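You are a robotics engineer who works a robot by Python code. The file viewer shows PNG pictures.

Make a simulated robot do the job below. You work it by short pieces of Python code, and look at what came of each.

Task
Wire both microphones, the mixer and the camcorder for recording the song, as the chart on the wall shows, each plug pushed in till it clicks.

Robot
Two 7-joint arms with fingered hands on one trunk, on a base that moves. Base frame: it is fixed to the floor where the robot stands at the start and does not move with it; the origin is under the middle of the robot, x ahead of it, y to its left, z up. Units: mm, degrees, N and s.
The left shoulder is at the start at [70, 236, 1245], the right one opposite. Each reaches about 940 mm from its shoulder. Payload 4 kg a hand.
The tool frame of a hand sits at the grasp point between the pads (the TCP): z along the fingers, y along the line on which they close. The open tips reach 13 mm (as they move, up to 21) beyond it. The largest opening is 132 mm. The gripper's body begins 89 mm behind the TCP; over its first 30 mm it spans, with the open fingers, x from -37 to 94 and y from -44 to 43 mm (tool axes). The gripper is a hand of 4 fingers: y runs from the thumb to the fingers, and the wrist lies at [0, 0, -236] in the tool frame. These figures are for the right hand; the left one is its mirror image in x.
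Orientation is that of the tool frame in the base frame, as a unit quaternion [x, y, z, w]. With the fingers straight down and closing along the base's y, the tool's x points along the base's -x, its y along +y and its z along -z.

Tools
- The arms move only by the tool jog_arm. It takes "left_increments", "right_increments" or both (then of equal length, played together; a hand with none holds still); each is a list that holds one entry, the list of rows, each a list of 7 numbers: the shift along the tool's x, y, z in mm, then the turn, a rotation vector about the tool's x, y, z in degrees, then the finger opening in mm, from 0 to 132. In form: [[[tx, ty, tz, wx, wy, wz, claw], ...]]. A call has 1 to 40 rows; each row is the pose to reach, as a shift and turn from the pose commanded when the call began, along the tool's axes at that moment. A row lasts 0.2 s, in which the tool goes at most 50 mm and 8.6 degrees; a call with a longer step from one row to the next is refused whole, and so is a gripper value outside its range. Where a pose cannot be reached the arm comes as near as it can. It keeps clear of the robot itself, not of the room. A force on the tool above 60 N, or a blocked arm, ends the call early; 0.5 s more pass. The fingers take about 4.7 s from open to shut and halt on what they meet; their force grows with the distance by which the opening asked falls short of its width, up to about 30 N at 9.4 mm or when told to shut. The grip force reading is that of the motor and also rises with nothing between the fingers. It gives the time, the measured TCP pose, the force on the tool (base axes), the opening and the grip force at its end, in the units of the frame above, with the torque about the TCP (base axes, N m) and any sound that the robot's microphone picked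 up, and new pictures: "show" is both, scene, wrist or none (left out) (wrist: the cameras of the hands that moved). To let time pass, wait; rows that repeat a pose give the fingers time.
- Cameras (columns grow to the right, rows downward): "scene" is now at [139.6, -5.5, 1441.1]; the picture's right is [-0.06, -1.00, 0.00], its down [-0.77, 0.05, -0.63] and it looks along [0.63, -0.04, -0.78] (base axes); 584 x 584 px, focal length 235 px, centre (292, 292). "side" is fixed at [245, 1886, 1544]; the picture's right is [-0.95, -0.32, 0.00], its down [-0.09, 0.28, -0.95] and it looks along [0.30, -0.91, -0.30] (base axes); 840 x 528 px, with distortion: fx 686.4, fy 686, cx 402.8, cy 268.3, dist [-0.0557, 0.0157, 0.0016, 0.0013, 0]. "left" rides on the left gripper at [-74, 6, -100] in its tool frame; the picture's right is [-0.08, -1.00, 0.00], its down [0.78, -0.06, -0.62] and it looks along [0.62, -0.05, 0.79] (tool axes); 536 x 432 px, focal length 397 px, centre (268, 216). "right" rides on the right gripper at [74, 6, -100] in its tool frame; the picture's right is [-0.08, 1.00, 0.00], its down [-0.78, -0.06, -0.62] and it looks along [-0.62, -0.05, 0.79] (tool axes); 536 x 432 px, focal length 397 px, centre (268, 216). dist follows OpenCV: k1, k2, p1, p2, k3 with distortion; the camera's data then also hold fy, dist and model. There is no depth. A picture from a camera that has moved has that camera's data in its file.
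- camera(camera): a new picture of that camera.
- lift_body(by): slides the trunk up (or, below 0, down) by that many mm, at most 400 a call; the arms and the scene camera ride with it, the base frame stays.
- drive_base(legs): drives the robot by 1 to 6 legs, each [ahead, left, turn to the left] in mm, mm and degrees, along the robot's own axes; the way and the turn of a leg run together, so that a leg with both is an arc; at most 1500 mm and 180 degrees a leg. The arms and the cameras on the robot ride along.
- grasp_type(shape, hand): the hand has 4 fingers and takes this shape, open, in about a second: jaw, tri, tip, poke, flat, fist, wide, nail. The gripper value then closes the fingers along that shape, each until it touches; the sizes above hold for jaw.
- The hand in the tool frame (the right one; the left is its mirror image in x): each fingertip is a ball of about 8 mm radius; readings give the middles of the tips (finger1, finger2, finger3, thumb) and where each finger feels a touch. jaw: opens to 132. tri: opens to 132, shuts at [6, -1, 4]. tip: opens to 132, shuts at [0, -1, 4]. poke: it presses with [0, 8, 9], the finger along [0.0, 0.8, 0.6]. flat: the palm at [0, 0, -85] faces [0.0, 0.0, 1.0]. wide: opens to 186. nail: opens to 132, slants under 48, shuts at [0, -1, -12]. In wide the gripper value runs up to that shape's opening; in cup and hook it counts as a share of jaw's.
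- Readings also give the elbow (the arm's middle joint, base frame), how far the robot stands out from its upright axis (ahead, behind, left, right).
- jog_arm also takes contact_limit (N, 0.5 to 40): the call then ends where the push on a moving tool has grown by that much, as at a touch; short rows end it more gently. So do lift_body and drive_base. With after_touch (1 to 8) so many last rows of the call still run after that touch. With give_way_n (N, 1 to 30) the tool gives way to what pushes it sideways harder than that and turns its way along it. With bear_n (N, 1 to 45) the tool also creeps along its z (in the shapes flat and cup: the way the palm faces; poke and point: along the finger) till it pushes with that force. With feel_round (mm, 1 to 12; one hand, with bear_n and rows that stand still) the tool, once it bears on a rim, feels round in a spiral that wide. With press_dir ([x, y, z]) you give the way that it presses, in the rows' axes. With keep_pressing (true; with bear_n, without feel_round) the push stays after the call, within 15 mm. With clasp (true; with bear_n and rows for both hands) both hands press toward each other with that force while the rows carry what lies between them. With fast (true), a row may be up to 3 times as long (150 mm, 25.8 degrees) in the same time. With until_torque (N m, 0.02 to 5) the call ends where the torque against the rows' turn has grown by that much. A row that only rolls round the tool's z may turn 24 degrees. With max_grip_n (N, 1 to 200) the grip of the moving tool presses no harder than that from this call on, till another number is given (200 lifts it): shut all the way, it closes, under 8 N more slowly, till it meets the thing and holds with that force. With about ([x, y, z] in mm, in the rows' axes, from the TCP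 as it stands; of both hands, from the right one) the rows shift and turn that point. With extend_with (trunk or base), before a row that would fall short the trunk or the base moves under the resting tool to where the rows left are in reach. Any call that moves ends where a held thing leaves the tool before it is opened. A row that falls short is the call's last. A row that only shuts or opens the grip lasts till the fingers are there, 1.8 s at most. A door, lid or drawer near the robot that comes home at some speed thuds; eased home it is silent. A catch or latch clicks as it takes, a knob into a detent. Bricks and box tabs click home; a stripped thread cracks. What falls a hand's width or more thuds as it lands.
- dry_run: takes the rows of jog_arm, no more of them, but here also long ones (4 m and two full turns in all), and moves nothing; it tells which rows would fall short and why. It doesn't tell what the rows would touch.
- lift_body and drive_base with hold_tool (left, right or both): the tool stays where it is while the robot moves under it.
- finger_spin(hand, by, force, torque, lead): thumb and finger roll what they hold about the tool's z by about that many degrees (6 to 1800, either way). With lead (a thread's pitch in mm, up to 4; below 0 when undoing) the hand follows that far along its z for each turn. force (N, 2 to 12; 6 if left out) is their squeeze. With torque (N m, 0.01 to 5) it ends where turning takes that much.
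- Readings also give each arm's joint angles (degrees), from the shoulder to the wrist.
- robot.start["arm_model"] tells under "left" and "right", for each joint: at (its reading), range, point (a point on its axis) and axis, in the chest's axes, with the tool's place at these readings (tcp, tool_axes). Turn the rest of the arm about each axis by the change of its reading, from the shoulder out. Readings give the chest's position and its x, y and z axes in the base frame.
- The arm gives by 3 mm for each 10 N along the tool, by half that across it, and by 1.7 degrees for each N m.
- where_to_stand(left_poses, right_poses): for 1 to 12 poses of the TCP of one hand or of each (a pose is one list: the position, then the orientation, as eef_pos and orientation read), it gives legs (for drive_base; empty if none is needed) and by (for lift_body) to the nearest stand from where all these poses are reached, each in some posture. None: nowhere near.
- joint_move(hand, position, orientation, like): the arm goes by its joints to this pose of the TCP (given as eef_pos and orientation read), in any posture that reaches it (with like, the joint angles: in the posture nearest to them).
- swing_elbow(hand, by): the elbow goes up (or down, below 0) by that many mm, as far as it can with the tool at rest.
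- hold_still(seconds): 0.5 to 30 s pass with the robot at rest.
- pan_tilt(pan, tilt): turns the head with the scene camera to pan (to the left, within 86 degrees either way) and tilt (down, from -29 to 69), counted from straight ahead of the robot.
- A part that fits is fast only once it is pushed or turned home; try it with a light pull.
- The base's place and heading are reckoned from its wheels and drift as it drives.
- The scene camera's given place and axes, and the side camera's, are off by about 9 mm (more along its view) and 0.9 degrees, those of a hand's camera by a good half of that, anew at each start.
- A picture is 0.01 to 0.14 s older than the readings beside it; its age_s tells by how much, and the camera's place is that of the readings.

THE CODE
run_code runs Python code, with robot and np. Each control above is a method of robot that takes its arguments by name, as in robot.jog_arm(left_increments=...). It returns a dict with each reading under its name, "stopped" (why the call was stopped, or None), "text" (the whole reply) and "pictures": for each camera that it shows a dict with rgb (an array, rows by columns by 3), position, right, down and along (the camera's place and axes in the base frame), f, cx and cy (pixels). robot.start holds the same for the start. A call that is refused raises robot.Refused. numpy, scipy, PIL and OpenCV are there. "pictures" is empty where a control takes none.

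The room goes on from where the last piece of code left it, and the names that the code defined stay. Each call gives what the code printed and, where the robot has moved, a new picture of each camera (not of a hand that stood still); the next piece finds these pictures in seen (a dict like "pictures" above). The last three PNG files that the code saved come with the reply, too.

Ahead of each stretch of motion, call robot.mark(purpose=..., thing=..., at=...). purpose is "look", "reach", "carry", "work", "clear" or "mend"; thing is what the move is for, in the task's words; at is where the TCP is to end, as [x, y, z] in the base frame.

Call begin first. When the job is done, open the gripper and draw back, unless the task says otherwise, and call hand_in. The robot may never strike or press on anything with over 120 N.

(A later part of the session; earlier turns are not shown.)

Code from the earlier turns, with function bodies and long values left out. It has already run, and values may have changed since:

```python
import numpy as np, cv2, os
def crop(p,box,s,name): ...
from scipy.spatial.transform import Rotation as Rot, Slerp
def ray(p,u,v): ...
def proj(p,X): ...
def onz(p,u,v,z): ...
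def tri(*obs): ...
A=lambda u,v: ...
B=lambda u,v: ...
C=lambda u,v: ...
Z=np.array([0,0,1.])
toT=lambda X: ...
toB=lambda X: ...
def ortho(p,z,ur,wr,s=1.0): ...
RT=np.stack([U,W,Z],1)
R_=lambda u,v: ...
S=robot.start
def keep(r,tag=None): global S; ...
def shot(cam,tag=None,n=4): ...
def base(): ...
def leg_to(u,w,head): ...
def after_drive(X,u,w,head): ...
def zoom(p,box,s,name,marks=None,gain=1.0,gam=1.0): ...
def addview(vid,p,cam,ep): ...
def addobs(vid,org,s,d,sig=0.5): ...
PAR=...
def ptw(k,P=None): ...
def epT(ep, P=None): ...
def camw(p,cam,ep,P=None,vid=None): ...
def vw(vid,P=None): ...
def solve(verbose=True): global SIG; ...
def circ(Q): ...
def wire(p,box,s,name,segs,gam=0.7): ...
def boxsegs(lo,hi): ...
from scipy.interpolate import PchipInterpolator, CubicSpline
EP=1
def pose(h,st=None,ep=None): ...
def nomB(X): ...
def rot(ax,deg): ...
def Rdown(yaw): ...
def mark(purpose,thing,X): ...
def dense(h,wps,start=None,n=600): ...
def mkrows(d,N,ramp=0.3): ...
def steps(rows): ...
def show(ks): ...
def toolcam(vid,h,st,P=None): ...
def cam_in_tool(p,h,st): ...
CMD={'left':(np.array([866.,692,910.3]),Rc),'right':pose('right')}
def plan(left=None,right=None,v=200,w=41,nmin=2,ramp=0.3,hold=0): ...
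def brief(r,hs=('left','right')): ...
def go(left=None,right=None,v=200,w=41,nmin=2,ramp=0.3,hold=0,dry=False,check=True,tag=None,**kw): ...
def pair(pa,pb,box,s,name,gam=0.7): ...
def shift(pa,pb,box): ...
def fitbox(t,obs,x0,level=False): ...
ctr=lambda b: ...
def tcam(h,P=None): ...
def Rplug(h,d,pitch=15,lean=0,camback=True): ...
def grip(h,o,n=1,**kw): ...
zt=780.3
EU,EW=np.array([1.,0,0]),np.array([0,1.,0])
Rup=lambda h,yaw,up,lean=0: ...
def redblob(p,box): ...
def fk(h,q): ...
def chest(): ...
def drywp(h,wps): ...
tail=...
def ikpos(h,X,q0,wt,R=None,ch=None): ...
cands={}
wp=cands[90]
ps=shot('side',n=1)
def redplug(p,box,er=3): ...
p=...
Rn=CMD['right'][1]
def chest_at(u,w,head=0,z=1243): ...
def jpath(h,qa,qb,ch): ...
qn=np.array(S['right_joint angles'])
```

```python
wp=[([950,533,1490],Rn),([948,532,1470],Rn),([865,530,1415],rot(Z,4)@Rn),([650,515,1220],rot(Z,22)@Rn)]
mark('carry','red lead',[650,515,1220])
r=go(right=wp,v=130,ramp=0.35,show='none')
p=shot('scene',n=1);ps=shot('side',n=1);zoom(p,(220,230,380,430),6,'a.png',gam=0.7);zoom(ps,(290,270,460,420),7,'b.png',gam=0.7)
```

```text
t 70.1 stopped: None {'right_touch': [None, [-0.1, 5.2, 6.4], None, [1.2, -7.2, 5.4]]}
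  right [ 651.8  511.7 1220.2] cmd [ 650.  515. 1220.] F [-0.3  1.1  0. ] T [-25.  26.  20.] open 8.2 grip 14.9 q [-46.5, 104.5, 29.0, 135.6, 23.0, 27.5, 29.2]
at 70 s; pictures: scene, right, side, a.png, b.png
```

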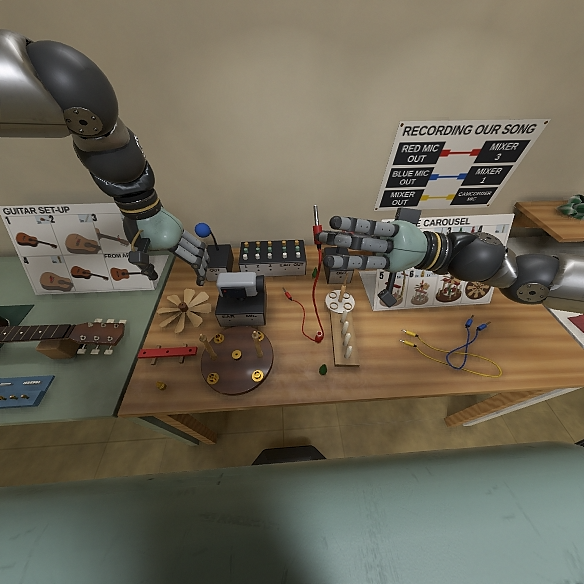

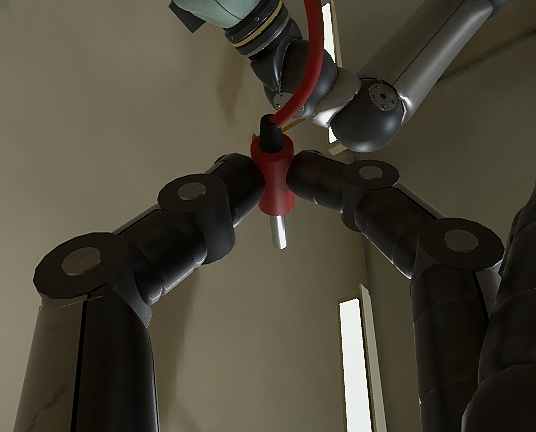

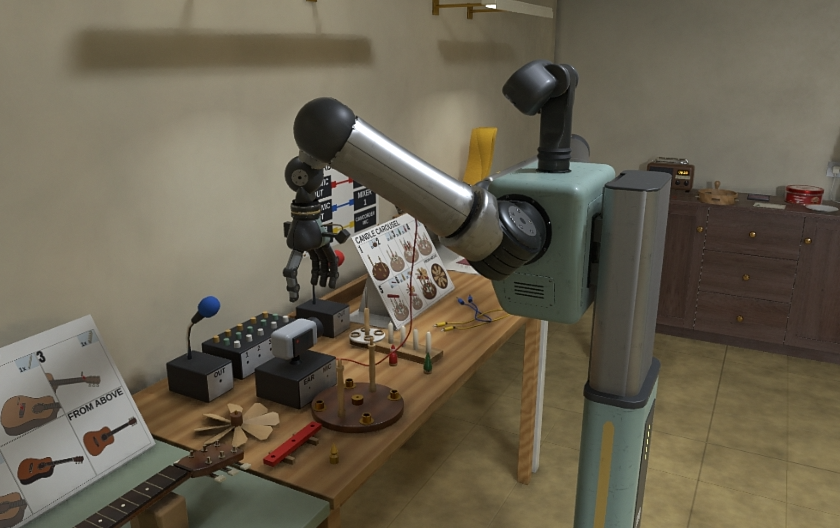

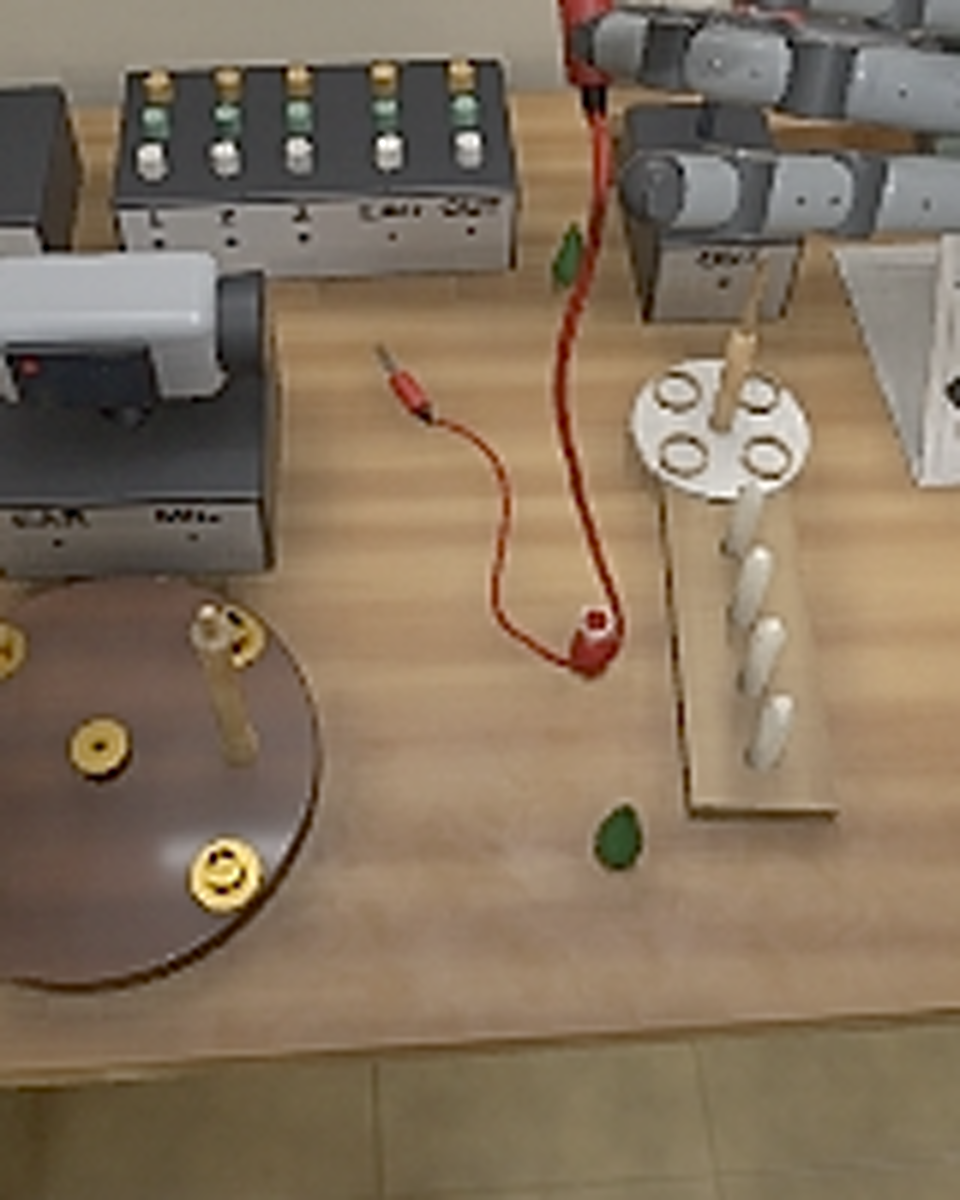

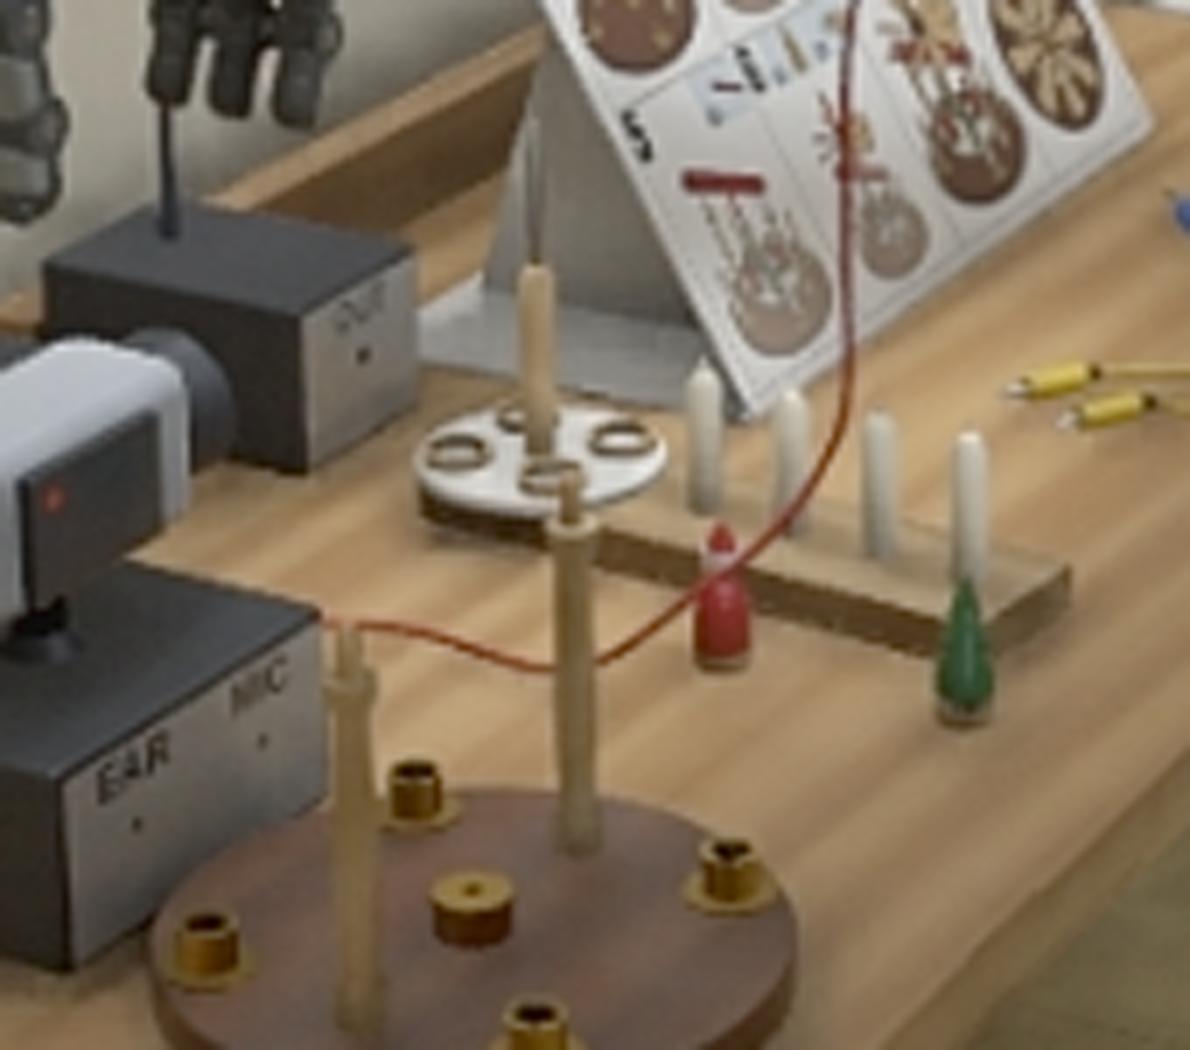

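```python
def trace(va,A,vb,Bp):
    Bp=np.array(Bp,float);s=np.r_[0,np.cumsum(np.linalg.norm(np.diff(Bp,axis=0),axis=1))];Bd=PchipInterpolator(s,Bp)(np.linspace(0,s[-1],200));out=[]
    for a in A:
        c=[tri((va,*a),(vb,*b)) for b in Bd];e=np.array([x[1][0] for x in c]);ii=[i for i in range(len(e)) if e[i]<1.5 and e[i]==e[max(0,i-3):i+4].min()];out.append([c[i][0].round().tolist() for i in ii])
    return out
vc=camw(p,'scene',1)
A_=[(290+a/7,270+b/7) for a,b in[(450,642),(540,669),(620,655),(700,595),(780,528),(830,455),(851,360),(848,150)]]
B_=[(220+a/6,230+b/6) for a,b in[(432,420),(490,455),(507,510),(495,590),(505,625),(550,660),(590,669),(618,640),(612,590),(575,490),(560,390),(580,300),(600,180)]]
for x in trace(vw('side'),A_,vc,B_): print(x)
print('fig',ptw('redfig'),'plug',onz(vc,220+380/6,230+348/6,zt+7),onz(vc,220+430/6,230+419/6,zt+7))
qa=np.array(S['right_joint angles']);ch=chest();Rn2=CMD['right'][1]
for X0,X in(([650,515,1220],[630,610,1220]),([635,590,1225],[625,600,1205])):
  qa,_,_=ikpos('right',np.array(X0,float),np.array(S['right_joint angles']),np.full(7,.01),Rn2)
  for q1 in(20,40,60):
    q0=qa.copy();q0[0]=q1;q0[1]=180-qa[1];q0[2]=qa[2]-(q1-qa[0])
    qb,Xb,Rb=ikpos('right',np.array(X,float),q0,np.array([.3,.01,.01,.01,.01,.01,.01]),Rn2)
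    print(qa,qb,Xb,jpath('right',qa,qb,ch)[::2].round().tolist())
```

```text
[[803.0, 508.0, 782.0], [831.0, 464.0, 757.0]]
[[757.0, 519.0, 785.0], [796.0, 455.0, 750.0]]
[[722.0, 518.0, 798.0], [762.0, 452.0, 763.0]]
[[692.0, 512.0, 826.0], [722.0, 459.0, 799.0]]
[[668.0, 495.0, 851.0], [683.0, 469.0, 838.0]]
[[649.0, 492.0, 882.0], [654.0, 483.0, 877.0]]
[[630.0, 513.0, 929.0], [647.0, 481.0, 915.0]]
[[618.0, 540.0, 1017.0], [639.0, 500.0, 1001.0]]
fig [703.8 474.6 838.5] plug [923.3 575.8 787.3] [866.3 548.2 787.3]
[-47.5 105.9  29.3 135.1  24.1  27.3  28.9] [ 21.9  26.2  -5.6 139.  -58.7   5.9  15.9] [ 630.  610. 1220.] [[650.0, 515.0, 1220.0], [685.0, 457.0, 1207.0], [698.0, 434.0, 1192.0], [697.0, 459.0, 1184.0], [677.0, 526.0, 1194.0], [630.0, 610.0, 1220.0]]
[-47.5 105.9  29.3 135.1  24.1  27.3  28.9] [ 40.1  58.1 -41.7 139.8 -17.1   8.7  20.4] [ 630.  610. 1220.] [[650.0, 515.0, 1220.0], [677.0, 471.0, 1215.0], [689.0, 456.0, 1212.0], [689.0, 479.0, 1211.0], [672.0, 535.0, 1216.0], [630.0, 610.0, 1220.0]]
[-47.5 105.9  29.3 135.1  24.1  27.3  28.9] [ 60.   65.  -67.  139.8  -3.    8.9  22.1] [ 630.  610. 1220.] [[650.0, 515.0, 1220.0], [677.0, 470.0, 1220.0], [689.0, 455.0, 1221.0], [688.0, 481.0, 1224.0], [670.0, 539.0, 1228.0], [630.0, 610.0, 1220.0]]
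[-55.8 119.7  36.3 139.1  31.4  12.   27.8] [ 20.4  41.5 -14.5 140.  -41.2   9.5  15.1] [ 625.  600. 1205.] [[635.0, 590.0, 1225.0], [683.0, 509.0, 1209.0], [701.0, 457.0, 1195.0], [698.0, 458.0, 1182.0], [677.0, 513.0, 1184.0], [625.0, 600.0, 1205.0]]
[-55.8 119.7  36.3 139.1  31.4  12.   27.8] [ 40.1  62.6 -46.3 140.3 -12.   10.8  18.3] [ 625.  600. 1205.] [[635.0, 590.0, 1225.0], [678.0, 515.0, 1214.0], [696.0, 466.0, 1208.0], [695.0, 467.0, 1202.0], [675.0, 519.0, 1202.0], [625.0, 600.0, 1205.0]]
[-55.8 119.7  36.3 139.1  31.4  12.   27.8] [ 60.   67.7 -71.  140.4  -0.1  10.9  19.6] [ 625.  600. 1205.] [[635.0, 590.0, 1225.0], [681.0, 509.0, 1217.0], [699.0, 457.0, 1217.0], [697.0, 462.0, 1215.0], [675.0, 519.0, 1214.0], [625.0, 600.0, 1205.0]]
at 70 s; pictures: none, as the robot has not moved
```

```python
qa=np.array(S['right_joint angles'])
def quatB(R): Re,te=epT(EP); return Rot.from_matrix(RT@Re.T@R).as_quat().tolist()
X=np.array([672,585,1330.])
q0=qa.copy();q0[0]=80;q0[1]=180-qa[1];q0[2]=qa[2]-(80-qa[0])
qb,Xb,Rb=ikpos('right',X,q0,np.array([.3,.01,.01,.01,.01,.01,.01]),Rn2)
Pj=jpath('right',qa,qb,chest());print(qb,Xb);print(np.c_[Pj,np.linalg.norm(Pj+[-20,10,-25]-[866,548,787],axis=1)])
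```

```text
[ 80.1  65.6 -66.  132.   -6.6  15.6  41.3] [ 672.  585. 1330.]
[[ 648.3  511.8 1222.4  475. ]
 [ 667.3  485.4 1232.3  476.7]
 [ 682.   463.7 1244.3  483.8]
 [ 692.8  449.2 1257.1  493.3]
 [ 700.3  443.9 1270.1  503.1]
 [ 704.8  448.6 1283.2  512.7]
 [ 706.   463.3 1296.4  522.1]
 [ 703.4  486.8 1309.2  532.1]
 [ 696.5  516.9 1320.3  542.9]
 [ 685.5  550.9 1327.9  553.7]
 [ 672.   585.  1330.   562.4]]
at 70 s; pictures: none, as the robot has not moved
```

```python
mark('mend','red lead',X)
r=keep(robot.joint_move(hand='right',position=nomB(X).tolist(),orientation=quatB(Rn2),like=qb.tolist()));CMD['right']=(X,Rn2);brief(r,['right'])
p=shot('scene',n=1);ps=shot('side',n=1);zoom(p,(220,230,380,430),6,'a.png',gam=0.7);zoom(ps,(290,270,460,420),7,'b.png',gam=0.7)
```

```text
t 75.8 stopped: None {'right_touch': [None, [0.6, 5.3, 6.3], None, [1.3, -6.6, 4.9]]}
  right [ 671.7  585.3 1330.5] cmd [ 672.  585. 1330.] F [-0.5  0.  -0.8] T [  2. -10. -20.] open 8.2 grip 14.7 q [89.8, 67.4, -77.4, 132.8, -1.4, 15.3, 42.9]
at 76 s; pictures: scene, right, side, a.png, b.png
```

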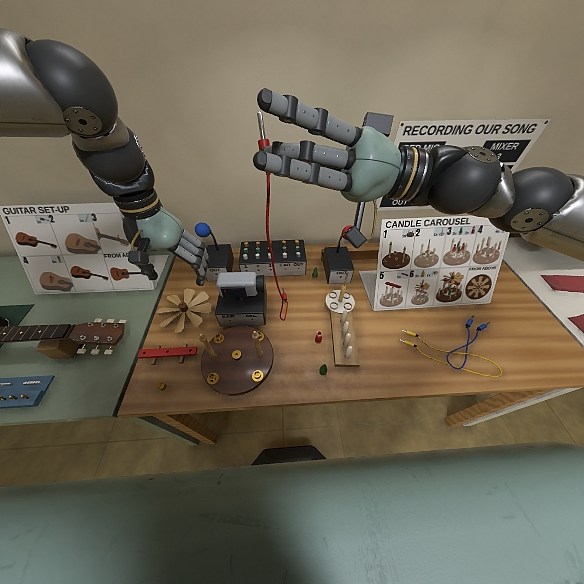

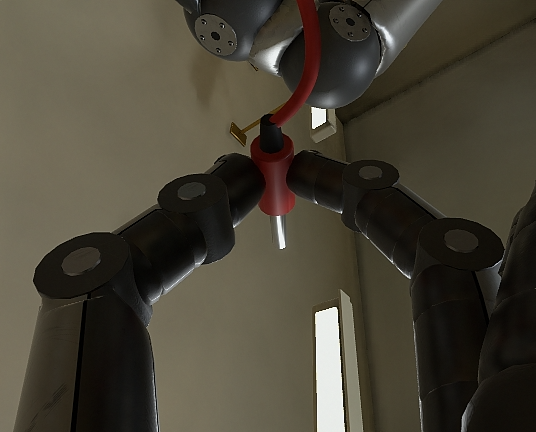

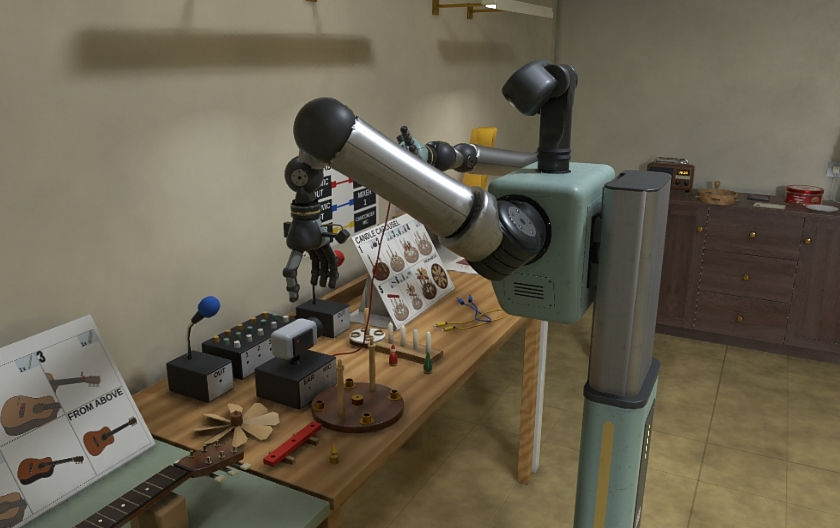

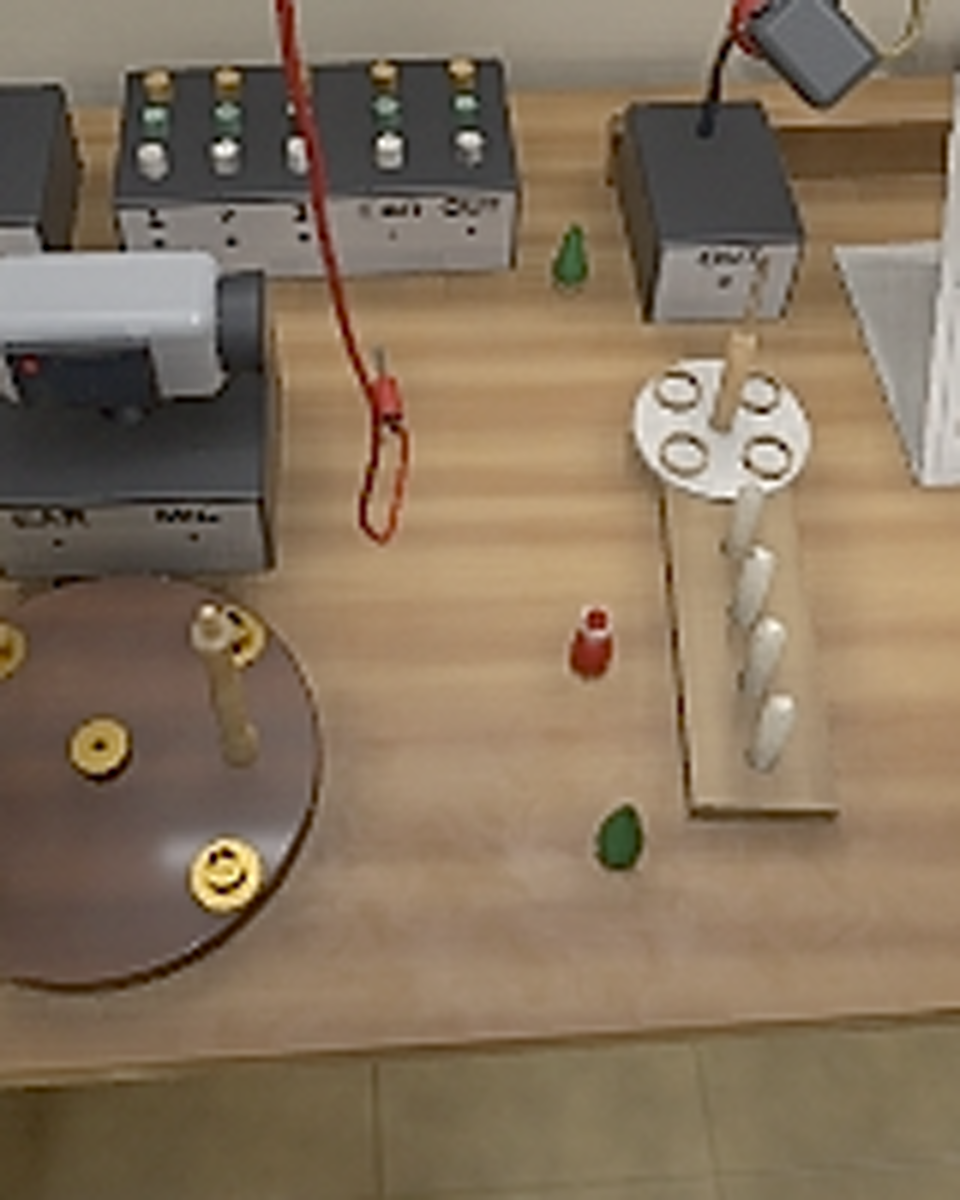

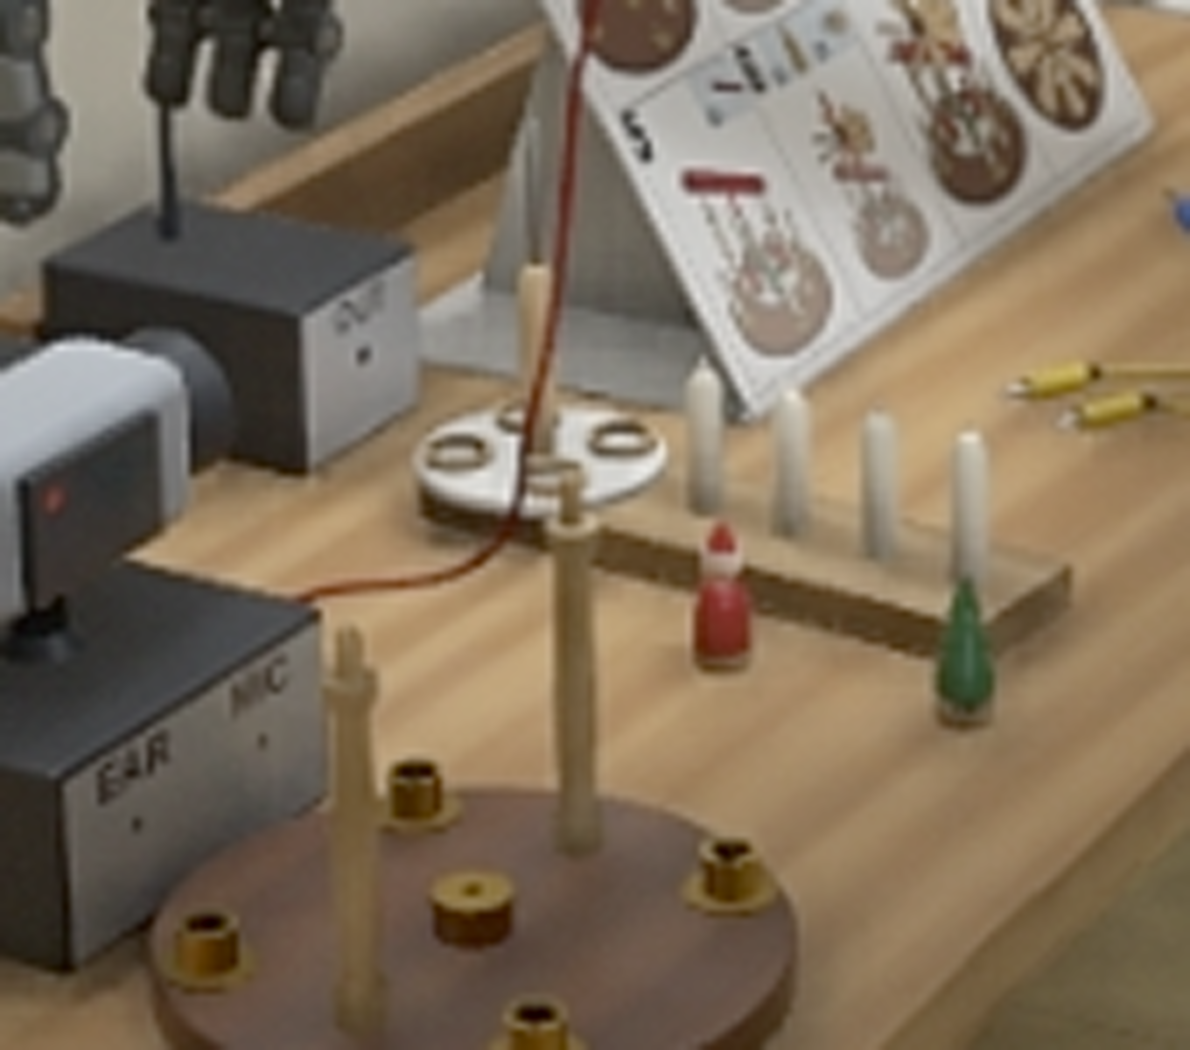

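```python
wp=[([640,575,1220],Rup('right',58,38)),([615,572,1130],Rup('right',30,8)),([640,580,1070],Rup('right',10,0))]
go(right=wp,dry=True)
mark('carry','red lead',[640,580,1070])
r=go(right=wp,v=130,ramp=0.3,show='none')
p=shot('scene',n=1);ps=shot('side',n=1);zoom(p,(220,230,380,430),6,'a.png',gam=0.7);zoom(ps,(290,270,460,420),7,'b.png',gam=0.7)
```

```text
['every row is in reach']
t 81.0 stopped: None {'right_touch': [None, [-0.5, 4.6, 6.0], None, [1.2, -7.6, 5.8]]}
  right [ 638.8  581.2 1068.3] cmd [ 640.  580. 1070.] F [ 0.   0.4 -0.1] T [ -8. -12. -30.] open 8.2 grip 14.8 q [127.8, 14.8, -100.5, 126.9, -70.7, 14.0, 103.6]
at 81 s; pictures: scene, right, side, a.png, b.png
```

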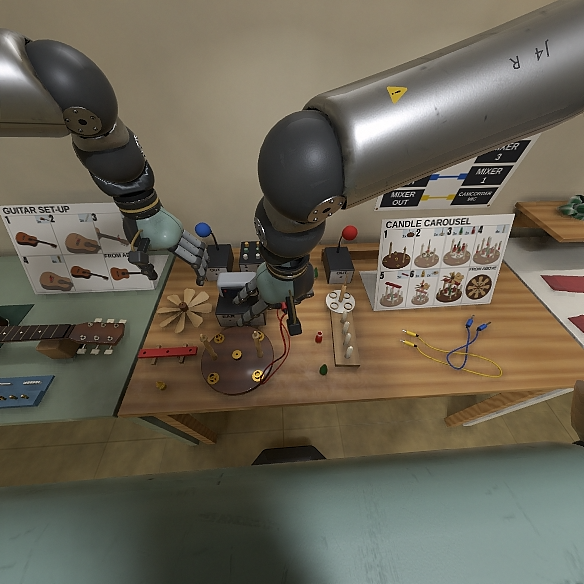

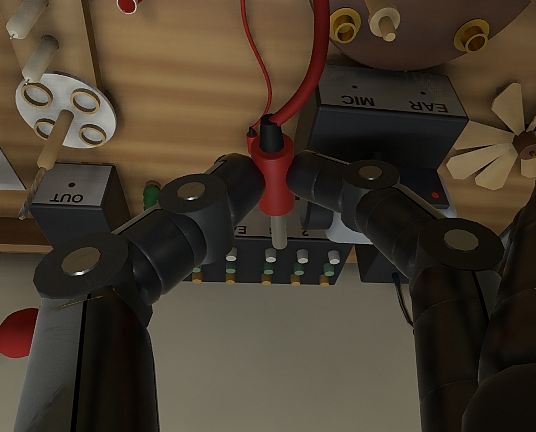

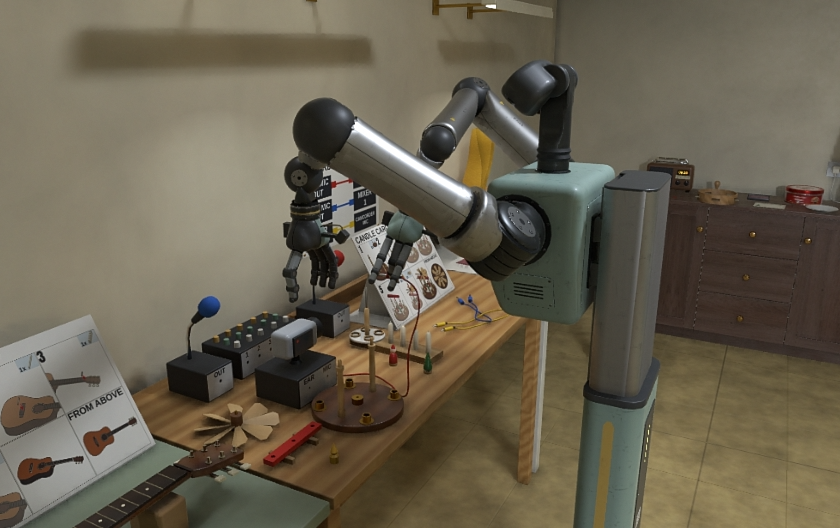

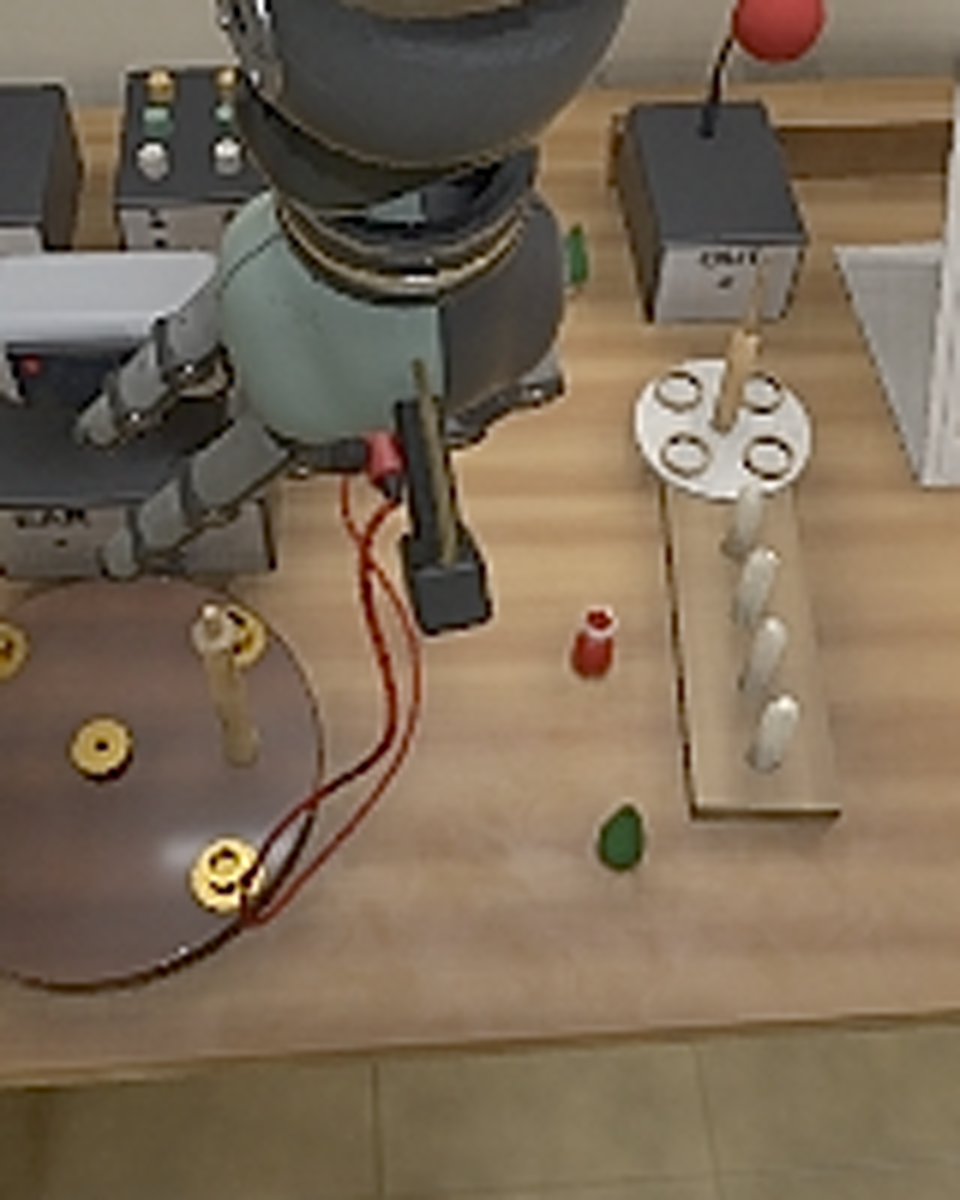

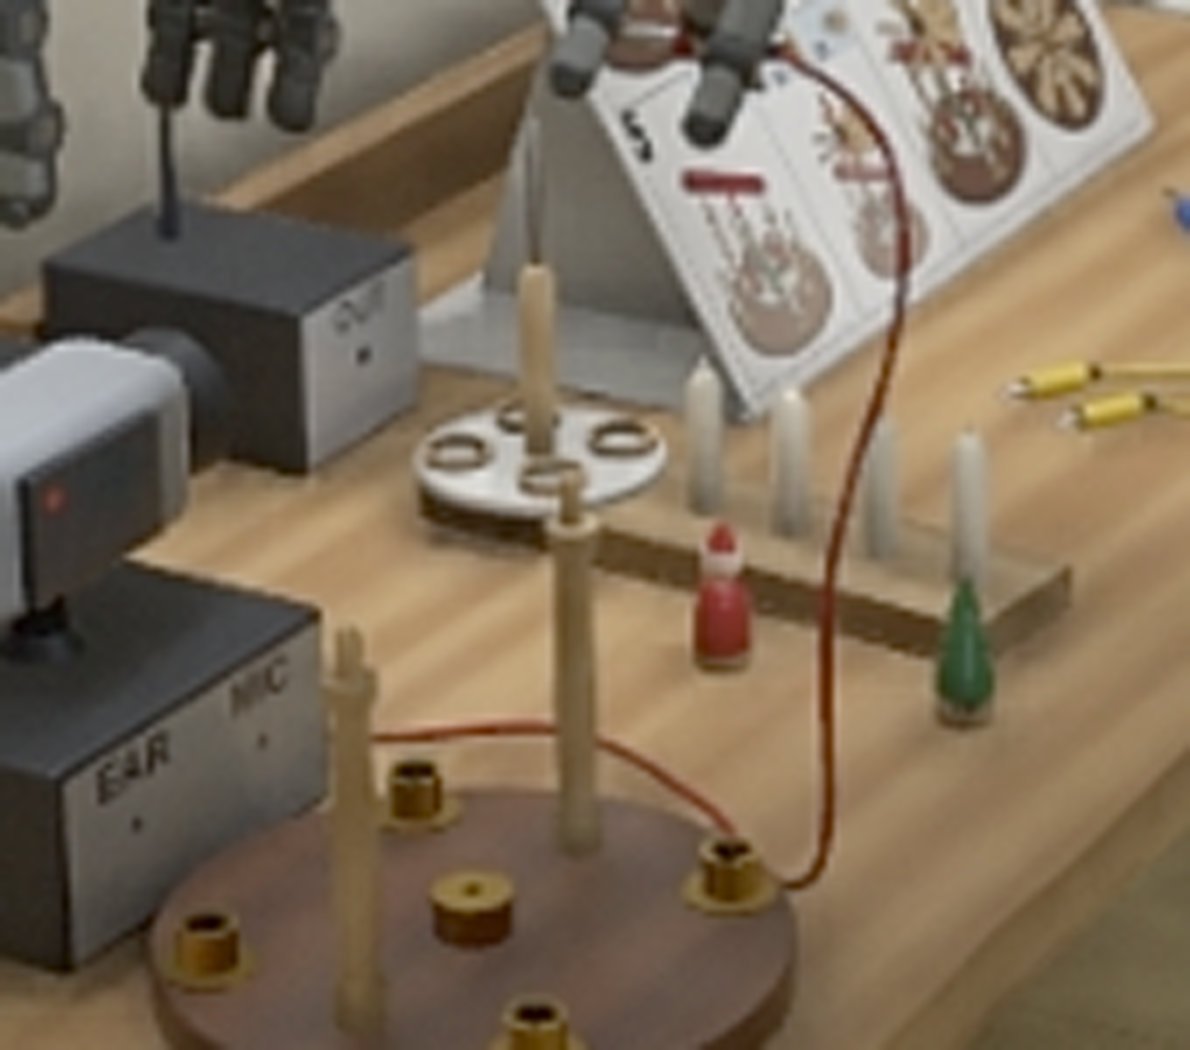

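```python
PG=np.array([0,-1.,8.])
def tcp_for(gp,R): return np.array(gp,float)-R@PG
T={'R mx3':('right',[972,620,818],Rplug('right',EU,15,-30)),'R mx1':('right',[972,711,818],Rplug('right',EU,0,-30)),'R mx1b':('right',[997,711,818],Rplug('right',EU,0,-30)),'R bm':('right',[960,820,818],Rplug('right',EU,10,-12)),
 'L mx1':('left',[972,711,818],Rplug('left',EU,0,-30,False)),'L rm':('left',[919,364,818],Rplug('left',EU,5,38)),'L bm':('left',[960,820,818],Rplug('left',EU,15,20)),'L out':('left',[972,515,818],Rplug('left',EU,10,30)),'L mic':('left',[735,680,818],Rplug('left',EU,0,22)),'R mic':('right',[735,680,818],Rplug('right',EU,0,-45)),'L pick':('left',[880,590,787],Rplug('left',EU,5,0))}
Q0={'right':np.array([110,20,-110,80,-65,20,70.]),'left':np.array([110,20,-120,80,-65,20,60.])}
for b in((310,600,1243),(340,620,1243),(320,620,1150)):
    print(b)
    for k,(h,g,R) in T.items():
        X=tcp_for(g,R);q,Xs,Rs=ikpos(h,X,Q0[h],np.full(7,.01),R,chest_at(b[0],b[1],0,b[2]));print('  ',k,q,round(np.linalg.norm(Xs-X),1))
```

```text
(310, 600, 1243)
   R mx3 [  84.6   19.5 -111.7   73.9  -32.9    4.7   61.6] 0.0
   R mx1 [  83.8   -5.2 -119.1   38.6  -39.    35.3   61.8] 0.0
   R mx1b [  82.4  -11.9 -133.1   25.6  -27.6   48.1   71.5] 0.0
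   R bm [  83.4  -23.  -117.    32.8  -49.1   12.3   66.6] 12.2
   L mx1 [ 72.8 -16.6 -38.5   2.  -52.  -83.9 165.2] 0.0
   L rm [  78.6   -7.5 -108.4   49.7  -33.6   15.5   66.9] 0.0
   L bm [  93.4   41.2 -122.3   82.4  -35.7   10.    48.4] 0.0
   L out [  84.1    7.8 -111.7   61.3  -36.4   12.5   63.3] 0.0
   L mic [  93.5   40.1 -120.4  116.9  -42.3   -3.    71.3] 0.0
   R mic [  76.1   32.6 -110.2  108.2  -24.1   -2.7   65. ] 0.0
   L pick [  91.4   -0.5 -121.3   71.4  -59.2    6.2   74.6] 0.0
(340, 620, 1243)
   R mx3 [  85.2   25.2 -112.3   83.2  -32.3    0.7   62.4] 0.0
   R mx1 [  84.2    4.5 -111.9   55.1  -42.2   24.6   60.7] 0.0
   R mx1b [  84.2   -0.5 -115.9   44.5  -40.9   31.8   59.7] 0.0
   R bm [  83.5  -23.  -113.4   34.   -56.4   10.2   64.8] 2.1
   L mx1 [  48.1   -6.7  -44.5   52.1    8.1 -111.3  114.4] 0.0
   L rm [  78.4   -7.4 -107.5   55.7  -33.5   10.1   69.7] 0.0
   L bm [  94.2   43.1 -122.6   90.4  -35.6    4.7   51.5] 0.0
   L out [  84.3    8.5 -111.1   68.3  -36.3    7.2   66.8] 0.0
   L mic [  92.7   38.2 -120.2  121.4  -42.3   -7.6   75.9] 0.0
   R mic [  76.    36.9 -112.2  114.4  -22.6   -5.7   63.8] 0.0
   L pick [  91.4   -1.4 -120.    76.3  -60.1    3.5   79.6] 0.0
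(320, 620, 1150)
   R mx3 [  93.8   26.2 -108.4   85.   -40.4    5.8   66.2] 0.0
   R mx1 [  93.     4.7 -109.9   55.8  -48.1   30.    62.7] 0.0
   R mx1b [  93.2   -0.5 -115.3   45.3  -45.9   37.7   61.8] 0.0
   R bm [  97.5  -23.  -121.9   39.9  -53.7   25.2   75.5] 2.3
   L mx1 [  70.2  -16.2  -12.1   18.5  -63.4 -115.   172. ] 5.4
   L rm [  87.6   -6.  -103.5   58.9  -39.7   13.9   73.8] 0.0
   L bm [ 103.5   43.7 -119.4   91.4  -44.8   10.7   53.9] 0.0
   L out [  93.     9.3 -107.7   69.7  -43.    12.4   69.9] 0.0
   L mic [ 103.7   40.3 -114.3  124.8  -49.7    3.1   82.9] 0.0
   R mic [  86.2   39.2 -106.4  120.1  -31.    -1.1   74.6] 0.0
   L pick [ 101.1   -0.1 -116.2   78.4  -65.4   11.3   79.5] 0.0
at 81 s; pictures: none, as the robot has not moved
```

```python
mark('carry','red lead',[750,585,1068])
r=keep(robot.drive_base(legs=[[110,5,0]]),'d2');PAR['ep2']=PAR['ep1'].copy();EP=2
CMD['right']=pose('right');CMD['left']=pose('left');brief(r)
P9={c:shot(c,'p9',4) for c in('scene','left','right','side')};S9=dict(S)
zoom(P9['scene'],(150,230,420,470),5,'a.png',gam=0.7);zoom(P9['left'],(0,0,536,432),2.5,'b.png',gam=0.7);zoom(P9['right'],(0,0,536,432),2.5,'c.png',gam=0.7)
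```

```text
t 82.8 stopped: None {'right_touch': [None, [0.4, 5.0, 6.1], None, [0.5, -6.7, 5.5]]}
  left [ 827.6  807.6 1085.6] cmd [ 827.6  807.6 1085.6] F [-0.1  0.3  0.6] T [10.  2. 50.] open 81.4 grip 0.1 q [135.2, 37.4, -123.0, 111.2, -74.5, 30.9, 67.7]
  right [ 749.8  586.5 1069.8] cmd [ 749.8  586.5 1069.8] F [ 1.1  0.2 -0.3] T [-10.  -2.  20.] open 8.2 grip 14.5 q [127.8, 15.0, -100.5, 126.9, -70.7, 14.0, 103.5]
at 83 s; pictures: scene, right, left, side, a.png, b.png, c.png
```

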